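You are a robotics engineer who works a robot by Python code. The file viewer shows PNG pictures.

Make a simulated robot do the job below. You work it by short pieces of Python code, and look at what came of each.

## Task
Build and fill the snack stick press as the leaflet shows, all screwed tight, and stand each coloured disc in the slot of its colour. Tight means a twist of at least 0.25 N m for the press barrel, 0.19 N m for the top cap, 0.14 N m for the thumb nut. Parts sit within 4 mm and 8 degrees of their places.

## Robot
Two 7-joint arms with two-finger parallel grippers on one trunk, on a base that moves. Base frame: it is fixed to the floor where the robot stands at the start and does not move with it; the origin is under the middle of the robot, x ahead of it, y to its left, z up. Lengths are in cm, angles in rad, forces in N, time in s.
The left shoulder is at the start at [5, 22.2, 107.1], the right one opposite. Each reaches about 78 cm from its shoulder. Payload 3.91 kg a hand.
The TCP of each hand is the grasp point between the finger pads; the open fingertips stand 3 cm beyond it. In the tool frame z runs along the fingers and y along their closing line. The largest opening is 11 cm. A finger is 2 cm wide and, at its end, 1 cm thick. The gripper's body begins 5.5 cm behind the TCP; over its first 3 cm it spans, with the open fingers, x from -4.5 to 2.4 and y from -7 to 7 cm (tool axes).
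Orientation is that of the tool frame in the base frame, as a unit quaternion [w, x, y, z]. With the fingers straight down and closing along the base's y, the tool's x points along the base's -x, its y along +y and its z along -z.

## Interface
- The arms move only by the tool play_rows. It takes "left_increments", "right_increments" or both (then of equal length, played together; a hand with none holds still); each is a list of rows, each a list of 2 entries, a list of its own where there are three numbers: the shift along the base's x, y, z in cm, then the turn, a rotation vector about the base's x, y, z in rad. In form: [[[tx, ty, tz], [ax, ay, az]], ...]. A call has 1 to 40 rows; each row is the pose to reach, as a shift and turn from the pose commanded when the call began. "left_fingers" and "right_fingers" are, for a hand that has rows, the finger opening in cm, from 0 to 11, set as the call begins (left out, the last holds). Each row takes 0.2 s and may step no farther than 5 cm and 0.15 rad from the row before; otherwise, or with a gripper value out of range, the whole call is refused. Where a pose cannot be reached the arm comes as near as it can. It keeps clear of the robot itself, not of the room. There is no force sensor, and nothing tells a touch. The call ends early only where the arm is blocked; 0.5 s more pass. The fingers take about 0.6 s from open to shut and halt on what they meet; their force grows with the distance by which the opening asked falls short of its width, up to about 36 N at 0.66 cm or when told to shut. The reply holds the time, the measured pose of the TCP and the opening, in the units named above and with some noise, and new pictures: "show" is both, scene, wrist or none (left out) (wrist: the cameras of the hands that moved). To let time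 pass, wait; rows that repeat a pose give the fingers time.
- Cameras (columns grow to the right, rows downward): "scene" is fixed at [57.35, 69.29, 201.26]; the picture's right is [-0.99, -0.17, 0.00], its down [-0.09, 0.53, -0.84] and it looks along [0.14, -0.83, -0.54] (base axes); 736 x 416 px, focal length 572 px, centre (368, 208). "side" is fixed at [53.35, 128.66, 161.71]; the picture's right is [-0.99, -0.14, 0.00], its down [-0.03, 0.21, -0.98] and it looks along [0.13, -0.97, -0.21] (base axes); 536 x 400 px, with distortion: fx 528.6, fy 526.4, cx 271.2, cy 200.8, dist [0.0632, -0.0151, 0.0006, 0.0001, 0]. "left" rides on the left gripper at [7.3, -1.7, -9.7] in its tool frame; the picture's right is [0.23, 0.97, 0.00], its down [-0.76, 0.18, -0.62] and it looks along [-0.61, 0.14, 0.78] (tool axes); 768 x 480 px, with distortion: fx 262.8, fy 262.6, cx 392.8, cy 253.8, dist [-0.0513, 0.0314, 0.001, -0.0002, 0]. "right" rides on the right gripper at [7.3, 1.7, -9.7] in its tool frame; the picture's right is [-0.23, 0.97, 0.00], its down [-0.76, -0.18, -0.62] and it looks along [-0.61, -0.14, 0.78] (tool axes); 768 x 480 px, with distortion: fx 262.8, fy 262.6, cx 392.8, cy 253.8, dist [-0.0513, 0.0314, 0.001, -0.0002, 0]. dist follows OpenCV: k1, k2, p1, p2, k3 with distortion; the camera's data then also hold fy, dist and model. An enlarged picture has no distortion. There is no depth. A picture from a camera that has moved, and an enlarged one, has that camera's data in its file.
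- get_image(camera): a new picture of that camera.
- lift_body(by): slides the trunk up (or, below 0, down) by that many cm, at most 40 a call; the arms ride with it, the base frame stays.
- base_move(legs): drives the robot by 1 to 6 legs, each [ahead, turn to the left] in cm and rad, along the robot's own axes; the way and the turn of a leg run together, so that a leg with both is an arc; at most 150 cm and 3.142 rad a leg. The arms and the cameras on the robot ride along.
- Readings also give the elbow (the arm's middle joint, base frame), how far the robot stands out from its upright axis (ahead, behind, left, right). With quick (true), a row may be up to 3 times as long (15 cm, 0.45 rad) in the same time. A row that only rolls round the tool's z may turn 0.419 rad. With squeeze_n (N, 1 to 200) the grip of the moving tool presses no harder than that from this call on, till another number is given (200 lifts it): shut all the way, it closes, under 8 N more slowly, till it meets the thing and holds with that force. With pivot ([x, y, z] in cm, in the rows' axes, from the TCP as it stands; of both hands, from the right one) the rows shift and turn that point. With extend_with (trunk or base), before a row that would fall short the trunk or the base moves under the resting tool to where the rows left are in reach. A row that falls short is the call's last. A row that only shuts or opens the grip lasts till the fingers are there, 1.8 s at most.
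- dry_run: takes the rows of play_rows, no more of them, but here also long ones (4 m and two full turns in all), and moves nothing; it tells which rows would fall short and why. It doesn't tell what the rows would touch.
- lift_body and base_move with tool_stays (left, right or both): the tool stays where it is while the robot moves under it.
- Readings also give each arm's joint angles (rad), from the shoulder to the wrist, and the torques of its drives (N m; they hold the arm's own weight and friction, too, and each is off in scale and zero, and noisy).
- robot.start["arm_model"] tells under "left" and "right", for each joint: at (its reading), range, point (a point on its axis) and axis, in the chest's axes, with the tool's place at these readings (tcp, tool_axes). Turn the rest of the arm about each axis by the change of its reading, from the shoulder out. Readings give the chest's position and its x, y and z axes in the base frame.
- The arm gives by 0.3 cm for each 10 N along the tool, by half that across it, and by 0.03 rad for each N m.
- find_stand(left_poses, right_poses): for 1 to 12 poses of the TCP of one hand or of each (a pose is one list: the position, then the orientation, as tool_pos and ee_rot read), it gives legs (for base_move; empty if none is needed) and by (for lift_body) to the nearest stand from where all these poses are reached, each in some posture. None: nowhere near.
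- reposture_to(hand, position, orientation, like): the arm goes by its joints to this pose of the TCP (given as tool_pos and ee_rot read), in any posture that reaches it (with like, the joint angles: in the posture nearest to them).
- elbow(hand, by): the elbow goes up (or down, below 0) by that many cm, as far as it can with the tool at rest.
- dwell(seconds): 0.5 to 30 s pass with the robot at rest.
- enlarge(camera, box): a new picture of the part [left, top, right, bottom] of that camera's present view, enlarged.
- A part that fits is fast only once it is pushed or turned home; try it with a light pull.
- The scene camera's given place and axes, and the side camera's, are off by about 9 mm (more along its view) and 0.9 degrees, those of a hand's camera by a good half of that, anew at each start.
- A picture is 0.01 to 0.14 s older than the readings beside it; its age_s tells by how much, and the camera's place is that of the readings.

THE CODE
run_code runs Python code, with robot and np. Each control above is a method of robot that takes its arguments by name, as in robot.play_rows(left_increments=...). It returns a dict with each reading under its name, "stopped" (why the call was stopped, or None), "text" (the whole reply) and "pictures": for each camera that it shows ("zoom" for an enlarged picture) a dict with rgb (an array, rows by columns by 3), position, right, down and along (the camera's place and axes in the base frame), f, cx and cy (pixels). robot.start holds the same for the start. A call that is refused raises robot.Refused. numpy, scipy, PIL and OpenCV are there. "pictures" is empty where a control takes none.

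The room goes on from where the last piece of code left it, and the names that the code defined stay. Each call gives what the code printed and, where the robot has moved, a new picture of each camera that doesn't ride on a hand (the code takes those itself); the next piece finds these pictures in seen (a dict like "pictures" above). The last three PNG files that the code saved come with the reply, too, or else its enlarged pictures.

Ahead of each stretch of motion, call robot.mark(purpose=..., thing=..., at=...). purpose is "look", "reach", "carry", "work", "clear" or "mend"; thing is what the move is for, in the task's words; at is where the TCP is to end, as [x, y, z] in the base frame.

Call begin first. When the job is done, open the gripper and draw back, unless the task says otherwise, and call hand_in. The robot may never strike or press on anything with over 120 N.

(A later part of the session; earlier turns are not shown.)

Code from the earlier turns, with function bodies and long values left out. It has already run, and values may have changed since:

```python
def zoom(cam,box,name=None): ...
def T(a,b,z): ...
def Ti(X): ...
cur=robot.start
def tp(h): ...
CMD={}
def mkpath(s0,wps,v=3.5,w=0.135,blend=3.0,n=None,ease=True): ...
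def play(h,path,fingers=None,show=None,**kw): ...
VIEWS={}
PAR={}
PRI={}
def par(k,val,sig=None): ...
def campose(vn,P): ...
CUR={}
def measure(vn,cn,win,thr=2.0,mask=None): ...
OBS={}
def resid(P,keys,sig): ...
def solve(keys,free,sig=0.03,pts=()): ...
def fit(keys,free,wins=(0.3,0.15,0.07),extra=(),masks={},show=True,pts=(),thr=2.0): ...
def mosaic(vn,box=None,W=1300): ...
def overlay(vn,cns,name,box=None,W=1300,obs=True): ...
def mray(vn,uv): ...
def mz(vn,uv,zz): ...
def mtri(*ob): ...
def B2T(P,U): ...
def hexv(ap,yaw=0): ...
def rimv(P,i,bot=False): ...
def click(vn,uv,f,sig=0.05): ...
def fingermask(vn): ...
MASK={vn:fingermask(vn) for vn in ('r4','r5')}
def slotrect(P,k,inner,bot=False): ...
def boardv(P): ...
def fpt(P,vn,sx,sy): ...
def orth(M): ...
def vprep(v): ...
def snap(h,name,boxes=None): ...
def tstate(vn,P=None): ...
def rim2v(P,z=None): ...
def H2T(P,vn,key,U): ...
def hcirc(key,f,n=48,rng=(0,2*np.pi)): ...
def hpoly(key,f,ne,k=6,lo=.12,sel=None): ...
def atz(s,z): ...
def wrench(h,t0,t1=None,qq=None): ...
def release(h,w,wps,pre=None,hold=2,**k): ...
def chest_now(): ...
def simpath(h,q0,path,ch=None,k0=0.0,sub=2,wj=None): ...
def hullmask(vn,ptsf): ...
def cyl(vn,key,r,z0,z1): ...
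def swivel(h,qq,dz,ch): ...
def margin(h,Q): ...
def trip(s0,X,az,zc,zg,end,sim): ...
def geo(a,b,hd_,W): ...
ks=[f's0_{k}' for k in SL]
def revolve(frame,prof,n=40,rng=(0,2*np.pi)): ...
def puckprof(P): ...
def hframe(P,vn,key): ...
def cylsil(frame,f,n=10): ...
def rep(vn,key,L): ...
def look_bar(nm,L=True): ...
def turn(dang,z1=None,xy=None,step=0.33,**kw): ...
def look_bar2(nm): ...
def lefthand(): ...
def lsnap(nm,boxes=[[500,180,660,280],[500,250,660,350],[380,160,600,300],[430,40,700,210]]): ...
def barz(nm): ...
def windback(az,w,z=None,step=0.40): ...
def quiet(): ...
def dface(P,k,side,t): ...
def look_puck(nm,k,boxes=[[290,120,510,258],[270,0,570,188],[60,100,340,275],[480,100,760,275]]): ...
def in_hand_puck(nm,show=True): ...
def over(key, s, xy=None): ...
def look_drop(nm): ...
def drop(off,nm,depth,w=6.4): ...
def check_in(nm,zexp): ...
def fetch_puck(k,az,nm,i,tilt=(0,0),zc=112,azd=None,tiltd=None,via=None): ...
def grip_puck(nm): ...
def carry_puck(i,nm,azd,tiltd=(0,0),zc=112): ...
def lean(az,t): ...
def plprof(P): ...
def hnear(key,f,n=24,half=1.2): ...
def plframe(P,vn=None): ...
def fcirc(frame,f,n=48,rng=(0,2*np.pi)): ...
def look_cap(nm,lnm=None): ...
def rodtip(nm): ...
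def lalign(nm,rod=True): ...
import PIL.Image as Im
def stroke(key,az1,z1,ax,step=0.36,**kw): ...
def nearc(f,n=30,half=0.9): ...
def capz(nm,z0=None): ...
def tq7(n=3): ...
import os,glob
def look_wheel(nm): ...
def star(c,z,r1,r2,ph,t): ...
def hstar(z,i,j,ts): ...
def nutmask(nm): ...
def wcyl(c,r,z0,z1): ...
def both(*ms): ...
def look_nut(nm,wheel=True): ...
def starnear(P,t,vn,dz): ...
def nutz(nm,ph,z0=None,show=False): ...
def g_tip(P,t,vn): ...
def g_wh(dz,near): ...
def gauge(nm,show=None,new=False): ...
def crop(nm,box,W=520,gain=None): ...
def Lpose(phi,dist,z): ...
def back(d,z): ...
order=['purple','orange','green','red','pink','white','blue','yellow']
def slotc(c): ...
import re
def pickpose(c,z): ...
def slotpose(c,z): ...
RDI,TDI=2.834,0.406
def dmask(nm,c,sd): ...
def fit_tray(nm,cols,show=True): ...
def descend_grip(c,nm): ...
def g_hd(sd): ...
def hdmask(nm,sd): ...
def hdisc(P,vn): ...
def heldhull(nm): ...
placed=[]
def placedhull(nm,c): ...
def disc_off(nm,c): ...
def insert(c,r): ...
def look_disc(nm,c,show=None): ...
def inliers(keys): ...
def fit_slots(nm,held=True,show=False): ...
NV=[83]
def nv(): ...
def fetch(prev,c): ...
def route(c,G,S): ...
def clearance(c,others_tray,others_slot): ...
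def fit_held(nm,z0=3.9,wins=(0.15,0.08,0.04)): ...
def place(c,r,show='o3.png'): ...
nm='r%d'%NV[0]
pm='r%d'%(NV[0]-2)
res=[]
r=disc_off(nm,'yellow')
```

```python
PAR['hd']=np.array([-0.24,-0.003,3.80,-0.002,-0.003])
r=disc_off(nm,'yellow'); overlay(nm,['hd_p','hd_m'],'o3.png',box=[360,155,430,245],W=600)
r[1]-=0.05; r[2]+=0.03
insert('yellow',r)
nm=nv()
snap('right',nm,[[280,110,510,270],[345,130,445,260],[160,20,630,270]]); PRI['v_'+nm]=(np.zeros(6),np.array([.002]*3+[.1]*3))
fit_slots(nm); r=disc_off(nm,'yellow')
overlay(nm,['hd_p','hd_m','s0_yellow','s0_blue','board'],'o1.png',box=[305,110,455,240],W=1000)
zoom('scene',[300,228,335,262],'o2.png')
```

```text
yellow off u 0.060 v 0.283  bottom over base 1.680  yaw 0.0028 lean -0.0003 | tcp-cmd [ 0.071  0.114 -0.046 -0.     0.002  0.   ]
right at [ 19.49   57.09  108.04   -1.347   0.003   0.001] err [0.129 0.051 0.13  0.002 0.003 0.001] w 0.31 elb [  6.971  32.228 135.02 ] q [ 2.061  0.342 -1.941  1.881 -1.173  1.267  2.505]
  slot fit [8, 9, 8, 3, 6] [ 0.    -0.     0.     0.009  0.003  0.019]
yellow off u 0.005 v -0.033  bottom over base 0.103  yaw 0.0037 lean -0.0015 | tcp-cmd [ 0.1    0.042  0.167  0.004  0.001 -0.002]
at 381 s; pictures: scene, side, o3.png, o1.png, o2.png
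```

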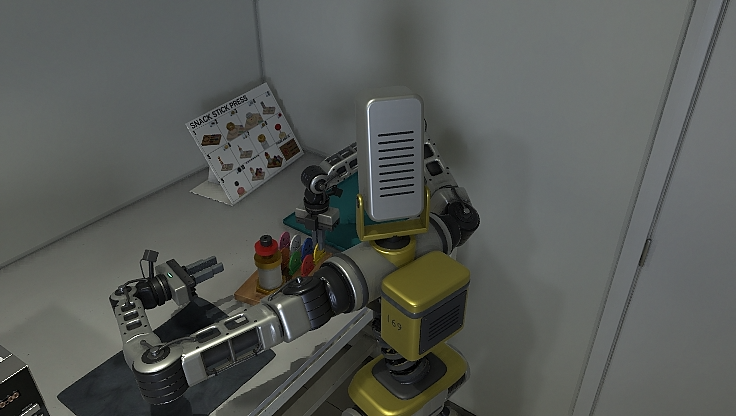

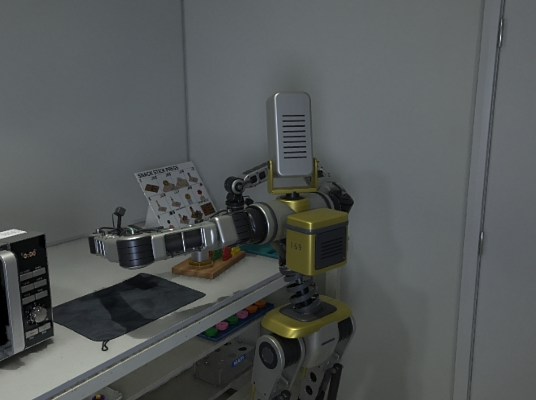

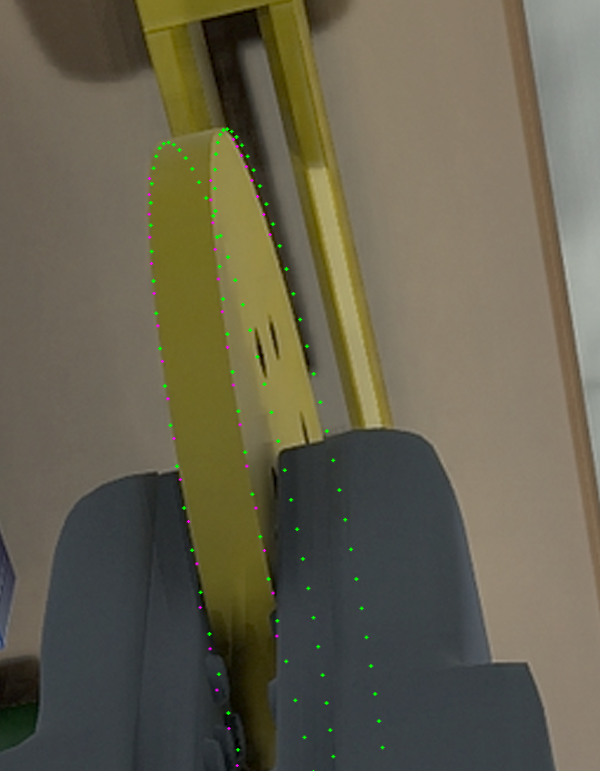

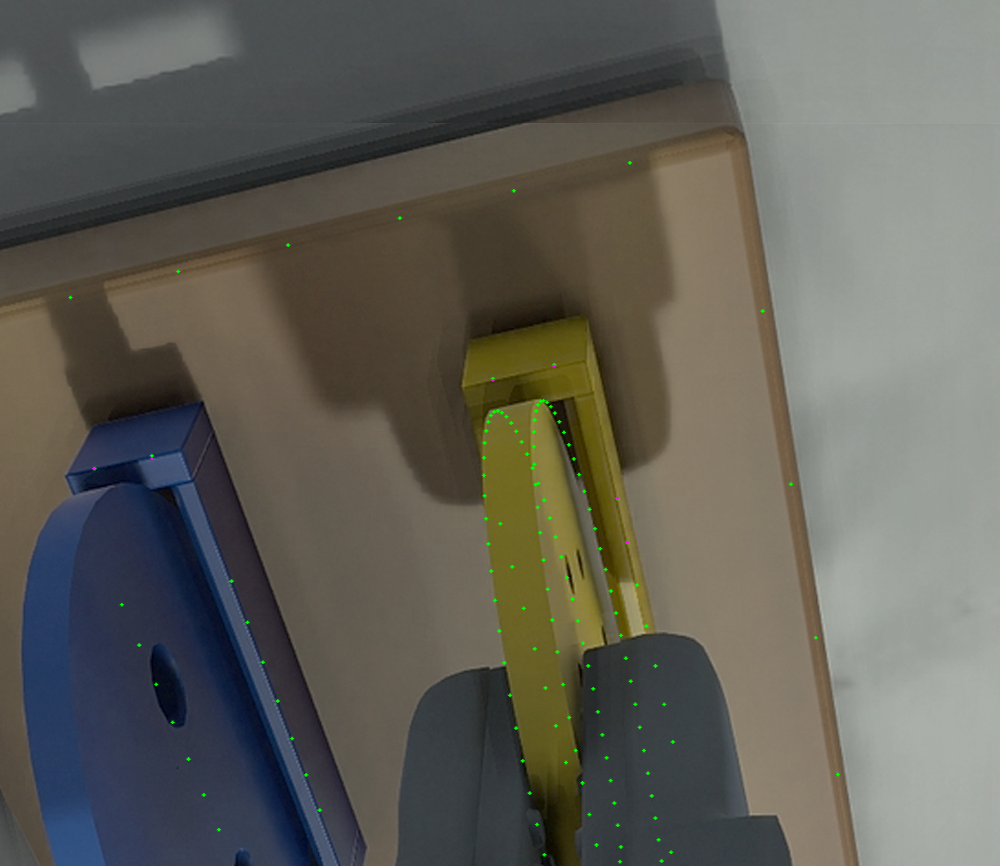

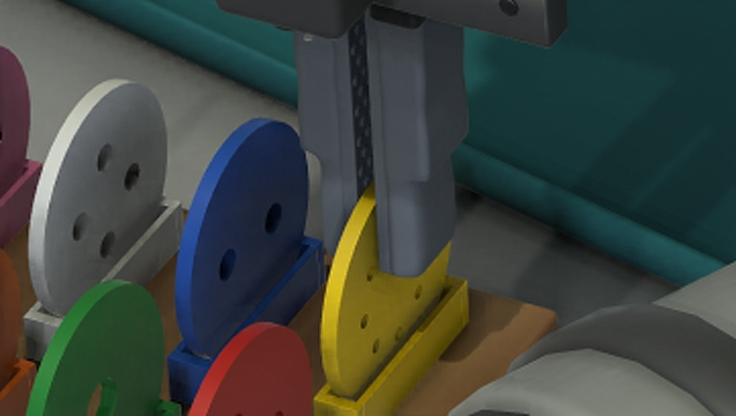

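```python
s=CMD['right'].copy(); s[2]+=0.05; E=np.array([20.0,56.0,124.0,s[3],0,0])
robot.mark(purpose='clear',thing='yellow disc',at=T(*E[:3]).tolist())
play('right',[s]*2+list(mkpath(s,[atz(s,114),E],blend=2.0)),fingers=2.4)
placed.append('yellow')
nm=nv(); snap('right',nm,[[240,100,520,275],[250,130,400,224],[250,200,400,294],[360,130,510,224],[200,20,600,330]]); PRI['v_'+nm]=(np.zeros(6),np.array([.002]*3+[.1]*3))
overlay(nm,ks+['board'],'o1.png',box=[220,90,520,320],W=1200)
zoom('scene',[228,222,338,312],'o2.png')
zoom('side',[160,205,260,285],'o3.png')
```

```text
right at [ 20.206  56.129 123.93   -1.344   0.002  -0.001] err [ 0.206  0.129 -0.07   0.004  0.002 -0.001] w 2.4 elb [  3.067  32.833 140.09 ] q [ 2.269  0.36  -1.745  1.628 -0.92   1.625  2.342]
at 384 s; pictures: scene, side, o1.png, o2.png, o3.png
```

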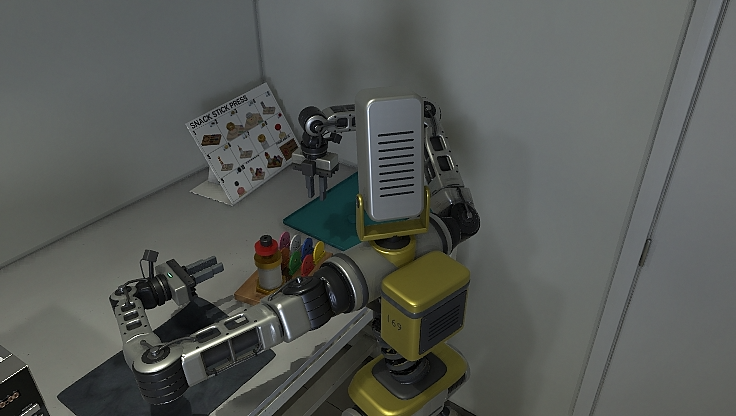

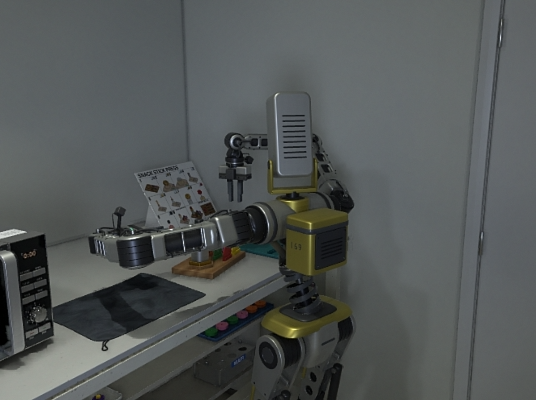

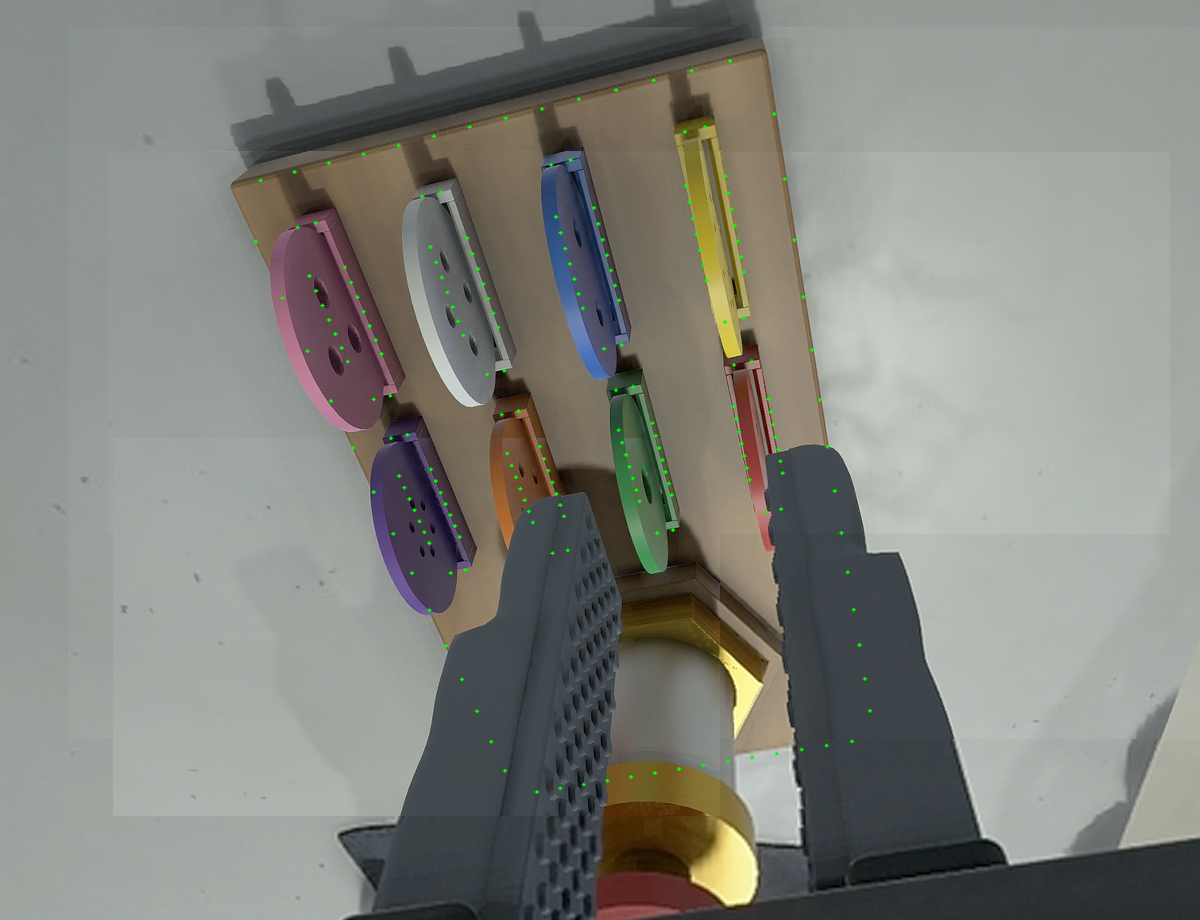

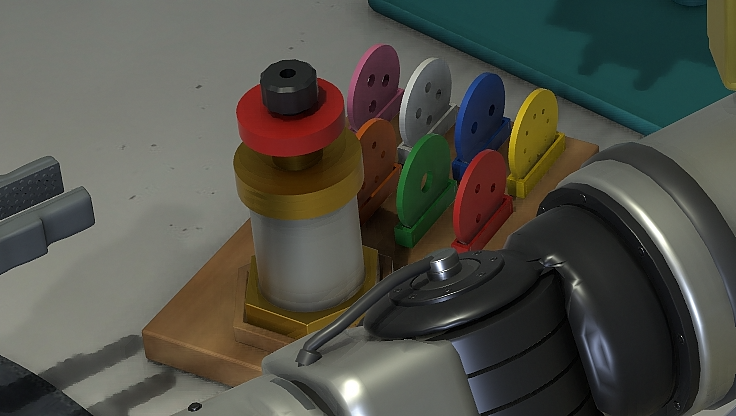

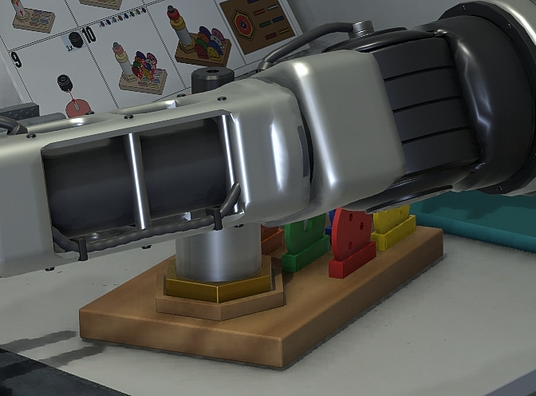

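```python
yb=PAR['base'][2]; U=np.array([np.cos(yb),np.sin(yb),0]); V=np.array([-np.sin(yb),np.cos(yb),0]); Z=np.array([0,0,1.])
def pframe(P,c):
    q=P['pd_'+c]; o=np.r_[slotc(c)[:2],PAR['base'][3]+RDI]+q[0]*U+q[1]*V+q[2]*Z; n=U+q[3]*V-q[4]*Z; n/=np.linalg.norm(n); v=np.cross(Z,n); v/=np.linalg.norm(v); return o,n,v,np.cross(n,v)
def g_pd(c,sd):
    def g(P,t,vn):
        o,n,v,w=pframe(P,c); th=-0.45+t*(np.pi+0.9); return o+sd*TDI/2*n+RDI*(np.cos(th)[:,None]*v+np.sin(th)[:,None]*w)
    return g
def pmask(vn,c,sd):
    def m(n_,X):
        o,n,v,w=pframe(PAR,c); cam=campose(vn,PAR)[0]; rad=X-o; rad-=np.outer(rad@n,n)
        return MASK[vn](n_,X)&(((cam-X)@n*sd>0)|(np.einsum('ij,ij->i',cam-X,rad)>0.5))
    return m
sv=list(placed); placed[:]=[]; 
fit([(nm,'board')],['v_'+nm],wins=(0.15,0.08),show=False)
placed[:]=sv
VW={'purple':['r84','r86',nm],'orange':['r86','r88',nm],'green':['r88','r90',nm],'red':['r90','r92',nm],'pink':['r92','r94',nm],'white':['r94','r96',nm],'blue':['r96','r97',nm],'yellow':[nm]}
for c in order:
    par('pd_'+c,[0,0,0,0,0],[.3,.3,.3,.05,.1]); CUR['pp_'+c]=(g_pd(c,1),(np.arange(40)+.5)/40); CUR['pm_'+c]=(g_pd(c,-1),(np.arange(40)+.5)/40)
    kk=[(v,x+c) for v in VW[c] for x in ('pp_','pm_')]; mk={(v,x+c):pmask(v,c,sd) for v in VW[c] for x,sd in (('pp_',1),('pm_',-1))}
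    fit(kk,['pd_'+c],wins=(0.2,0.12,0.06),masks=mk,show=False); q=PAR['pd_'+c]
    print('%-7s across %.2f along %.2f height %.2f cm, yaw %.1f lean %.1f deg'%(c,q[0],q[1],q[2],np.degrees(q[3]),np.degrees(q[4])),sum(len(OBS[k]) for k in kk))
overlay(nm,['pp_'+c for c in order]+['pm_'+c for c in order],'o1.png',box=[265,110,435,255],W=1100)
snap('left','l58',[[300,60,520,260],[370,90,470,152],[200,120,440,270],[330,190,490,300]]); PRI['v_l58']=(np.zeros(6),np.array([.002]*3+[.15]*3))
fit([('l58','s0_purple'),('l58','board')],['v_l58'],wins=(0.2,0.1,0.05),show=False)
c0=PAR['capT'].copy(); par('capT',c0,[.2,.2,.2]); fit([('l58','capT')],['capT'],wins=(0.2,0.1,0.05),show=False); print('cap top before',c0,'now',PAR['capT'])
par('whT',[21.37,74.39,115.43],[.2,.2,.2]); fit([('l58','whT'),('l58','whB')],['whT'],wins=(0.25,0.1,0.05),show=False); print('wheel top',PAR['whT'])
overlay('l58',['whT','whB','capT','s0_purple','board'],'o2.png',box=[200,80,500,300],W=1100)
a=robot.start['pictures']['scene']['rgb']; b=robot.get_image(camera='scene')['pictures']['scene']['rgb']
Im.fromarray(np.vstack([a[60:416,0:420],b[60:416,0:420]]).astype(np.uint8)).resize((840,1424)).save('o3.png')
```

```text
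purple  across 0.06 along -0.11 height -0.01 cm, yaw 0.3 lean -0.2 deg 171
orange  across 0.00 along -0.10 height 0.02 cm, yaw 0.5 lean -0.0 deg 143
green   across 0.10 along -0.08 height -0.06 cm, yaw -0.4 lean -0.4 deg 149
red     across 0.07 along -0.06 height -0.04 cm, yaw 0.0 lean 0.0 deg 107
pink    across -0.01 along -0.07 height -0.05 cm, yaw 0.3 lean -0.1 deg 187
white   across 0.16 along 0.02 height -0.22 cm, yaw 0.0 lean -0.4 deg 187
blue    across 0.10 along -0.01 height -0.14 cm, yaw 0.3 lean 0.0 deg 158
yellow  across 0.11 along 0.04 height 0.05 cm, yaw 0.4 lean 0.2 deg 70
cap top before [ 21.348  74.378 112.077] now [ 21.423  74.332 112.232]
wheel top [ 21.499  74.377 115.58 ]
at 384 s; pictures: o1.png, o2.png, o3.png
```

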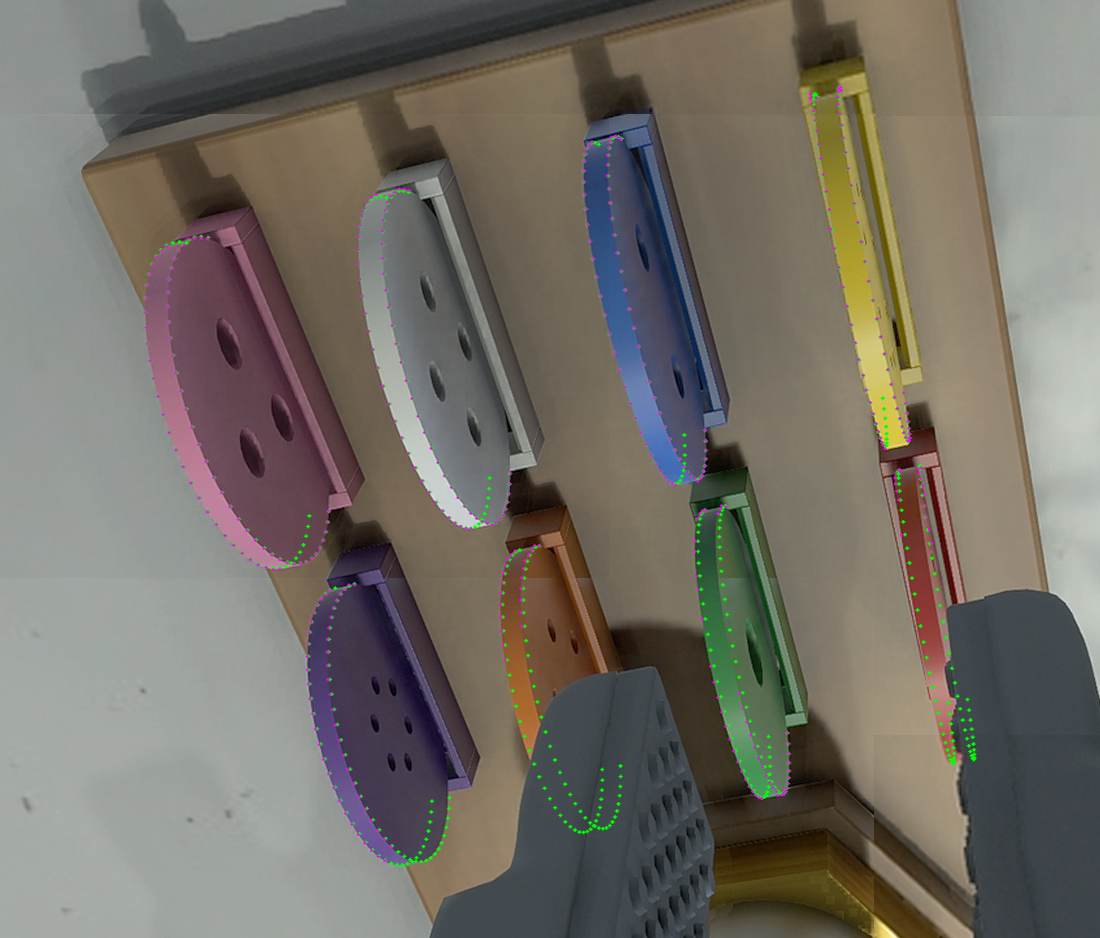

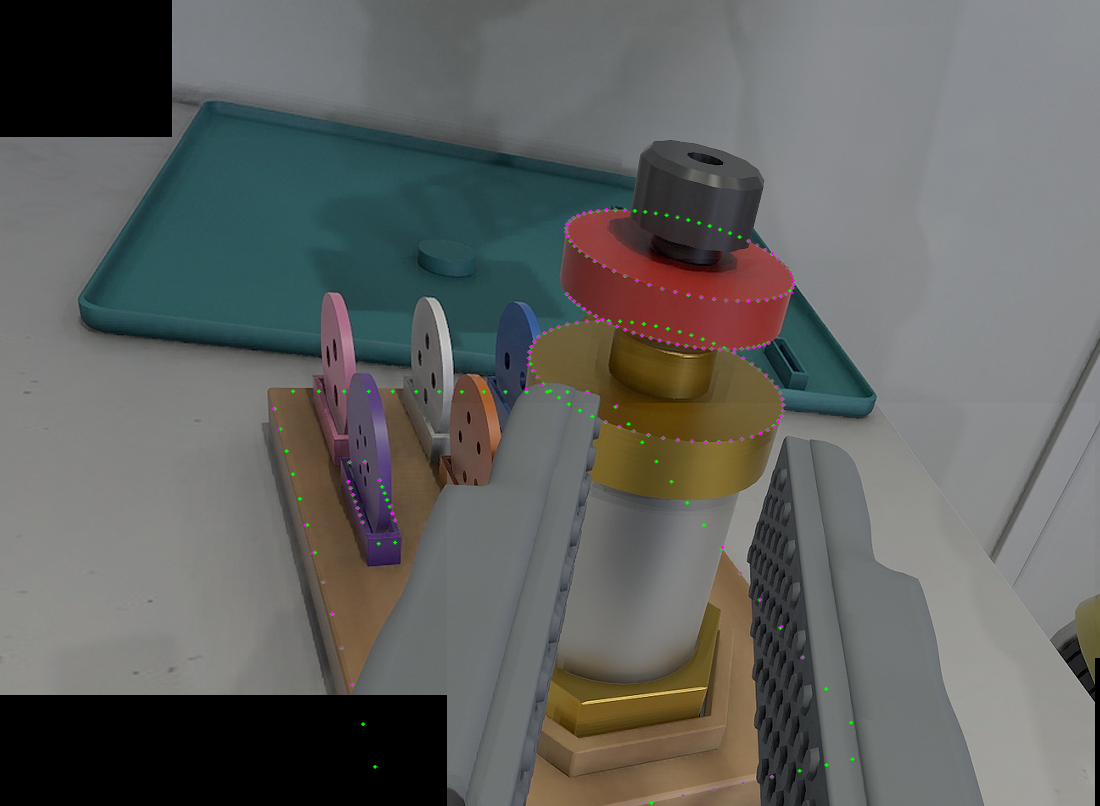

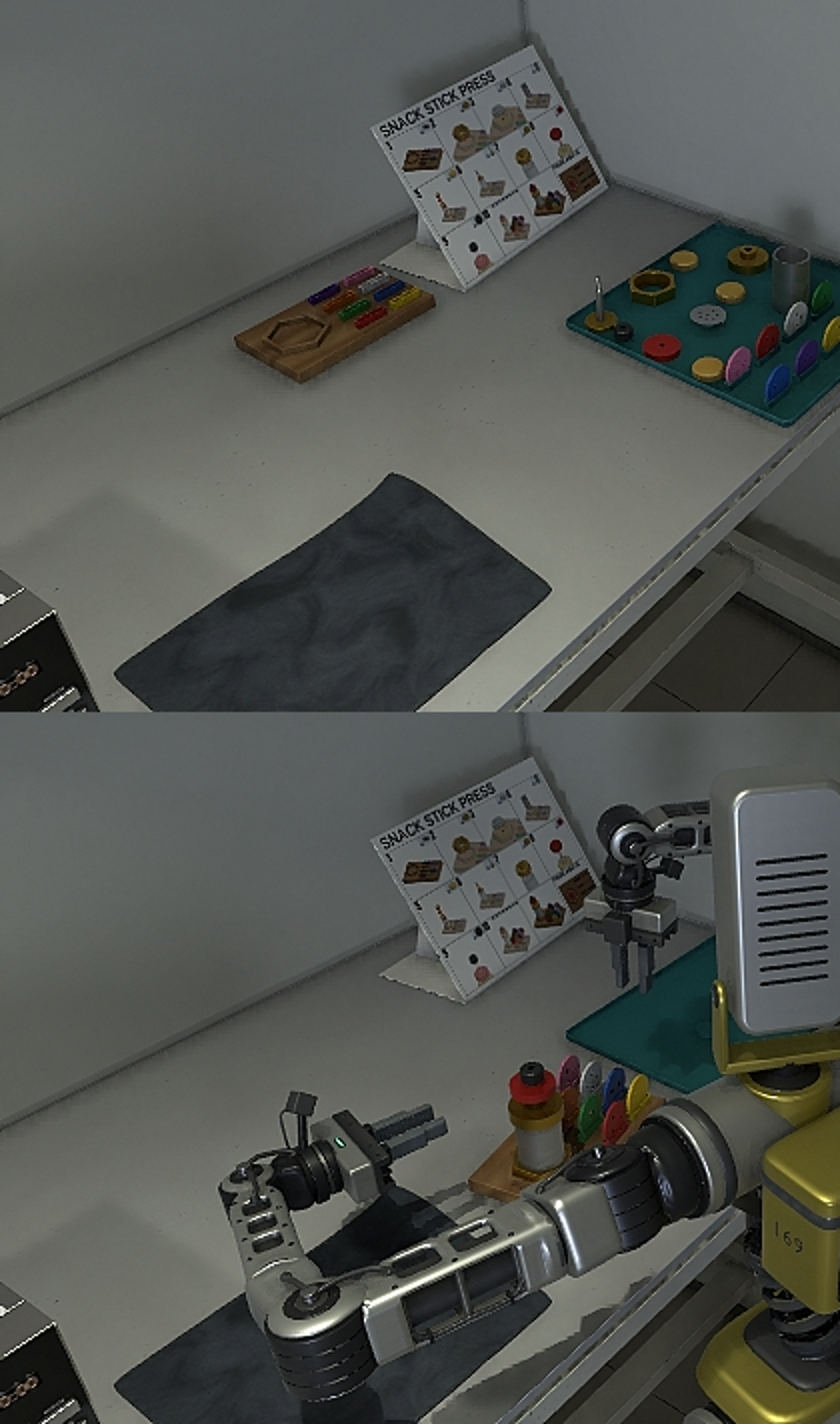

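```python
print([k for k in CUR if not re.match(r'(s0_|s1_|df_|db_|pp_|pm_)',k)])
print({k:PAR[k] for k in PAR if 'ring' in k or 'sock' in k or k.startswith('R')})
# anchor the left picture on the discs as well, then measure cap and wheel again
kk=[('l58',x+c) for c in ('purple','pink','white','orange') for x in ('pp_','pm_')]; mk={('l58',x+c):pmask('l58',c,sd) for c in order for x,sd in (('pp_',1),('pm_',-1))}
PRI['v_l58']=(np.zeros(6),np.array([.004]*3+[.15]*3))
fit(kk+[('l58','s0_purple')],['v_l58'],wins=(0.2,0.1,0.05),masks=mk)
par('capT',c0,[.2,.2,.2]); fit([('l58','capT')],['capT'],wins=(0.2,0.1,0.05),show=False); print('cap top before',c0,'now',PAR['capT'])
# the fixed scene camera: the cap's place now and before the nut was tightened
old=[f for f in sorted(glob.glob('*_zoom.png'),key=os.path.getmtime)]
print(len(old),old[-3:]); print([f for f in sorted(glob.glob('*'),key=os.path.getmtime)][-12:])
zoom('scene',[225,222,295,272],'o2.png')
```

```text
['rim_in', 'rim_out', 'board', 'die', 'dieh', 'thumbh', 'red', 'redh', 'ring', 'ringb', 'plun', 'ptip', 'psh', 'p3', 'p2', 'cap', 'ringl', 'hring', 'hringbot', 'hringb', 'hringl', 'hdie', 'hdieh', 'R0', 'R0b', 'D0', 'barrel', 'barin', 'p4', 'barbot', 'boss', 'bossh', 'p1', 'p1t', 'p2t', 'p3t', 'p4t', 'hbar', 'hbarin', 'hbarbot', 'hbarsil', 'hbarbotL', 'B0', 'B0sil', 'B0near', 'trayL', 'hp', 'hpt', 'B0in', 'pint', 'hpl', 'hpltip', 'plsil', 'hpltop', 'hplnear', 'hplside', 'hplrod', 'PLtip', 'PLrod', 'PLtop', 'PLthr', 'PLfoot', 'capbot', 'hc', 'hcbot', 'hcb', 'hch', 'hcbotall', 'tip', 'B0silL', 'B0nearL', 'PLrodL', 'hcbotin', 'hcnear', 'capnear', 'captopn', 'hw_top', 'hw_h', 'hw_bot', 'capT', 'bossT', 'n_top', 'n_ch', 'n_lo', 'hn_top', 'hn_ch', 'hn_lo', 'hn_h', 'whT', 'nL_lo', 'nL_ch', 'wL_t', 'wL_b', 'tipin', 'whN_t', 'whN_b',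 'whB', 'hd_p', 'hd_m']
{'ring': array([ 37.507,  32.98 , 101.618,   0.258,   3.597,   3.042]), 'ringl': array([99.818,  2.191]), 'hring': array([-0.044, -0.016,  2.398, -0.003,  0.002, -0.001]), 'ringh': array([2.193]), 'R0': array([ 21.406,  74.324, 103.535,   0.225])}
median resid 0.0182 n 185
  v_l58 [ 0.0047  0.0029  0.0056 -0.1723 -0.0525 -0.0305] +- [0.003 0.003 0.001 0.043 0.09  0.088]
cap top before [ 21.348  74.378 112.077] now [ 21.348  74.297 112.144]
0 []
['b.png', 'a_r.png', 'a_l.png', 'leaf.png', 'leaf2.png', 'leaf3.png', 'o0.png', 'o.png', 'o1.png', 'o2.png', 'pics', 'o3.png']
at 384 s; pictures: o2.png
```

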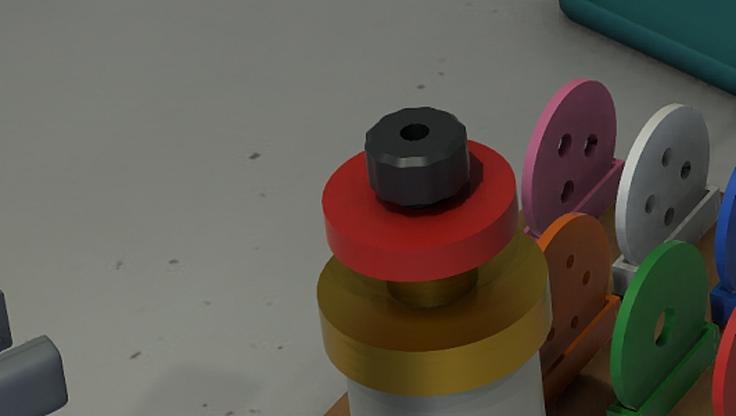

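```python
R0old=PAR['R0'].copy(); par('R0',[21.37,74.37,103.535,0.225-0.055],[.2,.2,.2,.1])
def ringmask(vn):
    return both(heldhull(vn),hullmask(vn,np.vstack([wcyl([21.37,74.37],3.05,103.6,110.4),wcyl([21.37,74.37],3.55,110.4,112.1)])))
vs=['r52','r53','r46']
mk={v:hullmask(v,np.vstack([wcyl([21.37,74.37],3.05,103.6,110.4),wcyl([21.37,74.37],3.55,110.4,112.1)])) for v in ['r81','r82','r84','r85','r50']}
fit([('r50','R0')],['R0'],wins=(0.2,0.1,0.05),masks=mk); print('before the nut: turn',np.degrees(PAR['R0'][3]-PAR['base'][2]))
for v in ('r81','r82','r84','r85'):
    snapv=VIEWS[v]
fit([(v,'R0') for v in ('r81','r82','r84','r85')],['R0'],wins=(0.2,0.1,0.05),masks=mk); print('after: turn',np.degrees(PAR['R0'][3]-PAR['base'][2]),'z',PAR['R0'][2]-R0old[2],'off',PAR['R0'][:2]-PAR['base'][:2])
overlay('r81',['R0'],'o1.png',box=[380,200,580,285],W=1000)
overlay('l58',['R0'],'o2.png',box=[330,220,430,300],W=800)
print(cur['left_gripper_width'],cur['right_gripper_width'],Ti(tp('left')),Ti(tp('right')))
```

```text
median resid 0.0109 n 22
  R0 [ 21.3696  74.3385 103.4952   0.2026] +- [0.023 0.027 0.141 0.012]
before the nut: turn -1.2703622180463092
median resid 0.0154 n 58
  R0 [ 21.4325  74.359  103.563    0.1753] +- [0.04  0.071 0.088 0.011]
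after: turn -2.83710186593017 z 0.027510836605969757 off [ 0.09  -0.037]
2.38 2.4 [ 25.079  89.911 116.53 ] [ 20.206  56.129 123.93 ]
at 384 s; pictures: o1.png, o2.png
```

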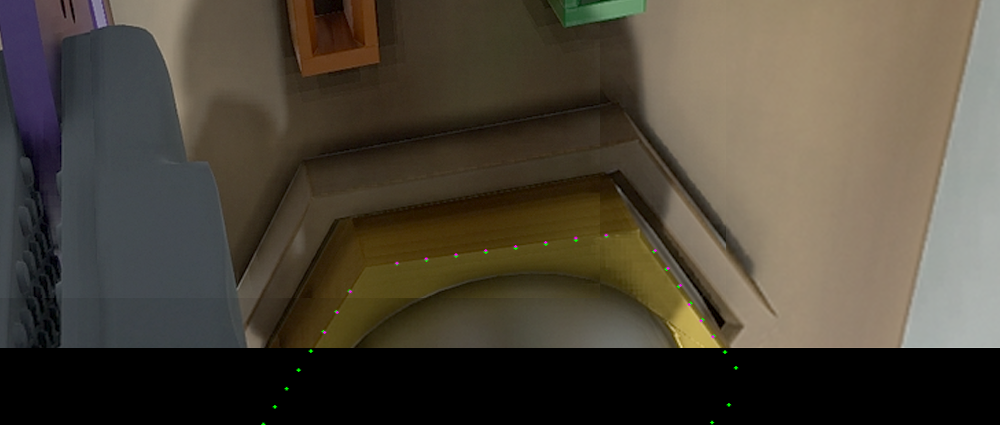

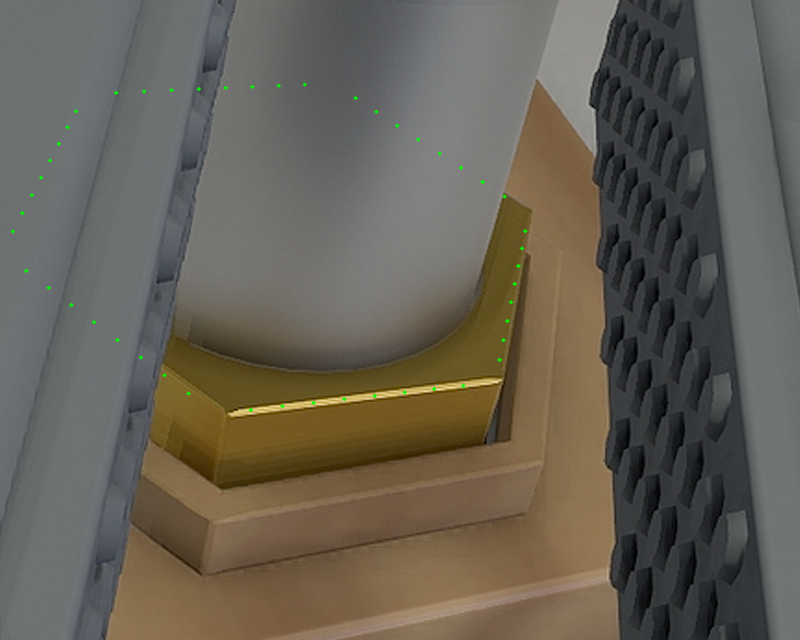

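Request:
hand_in()

```text
Handed in.
```

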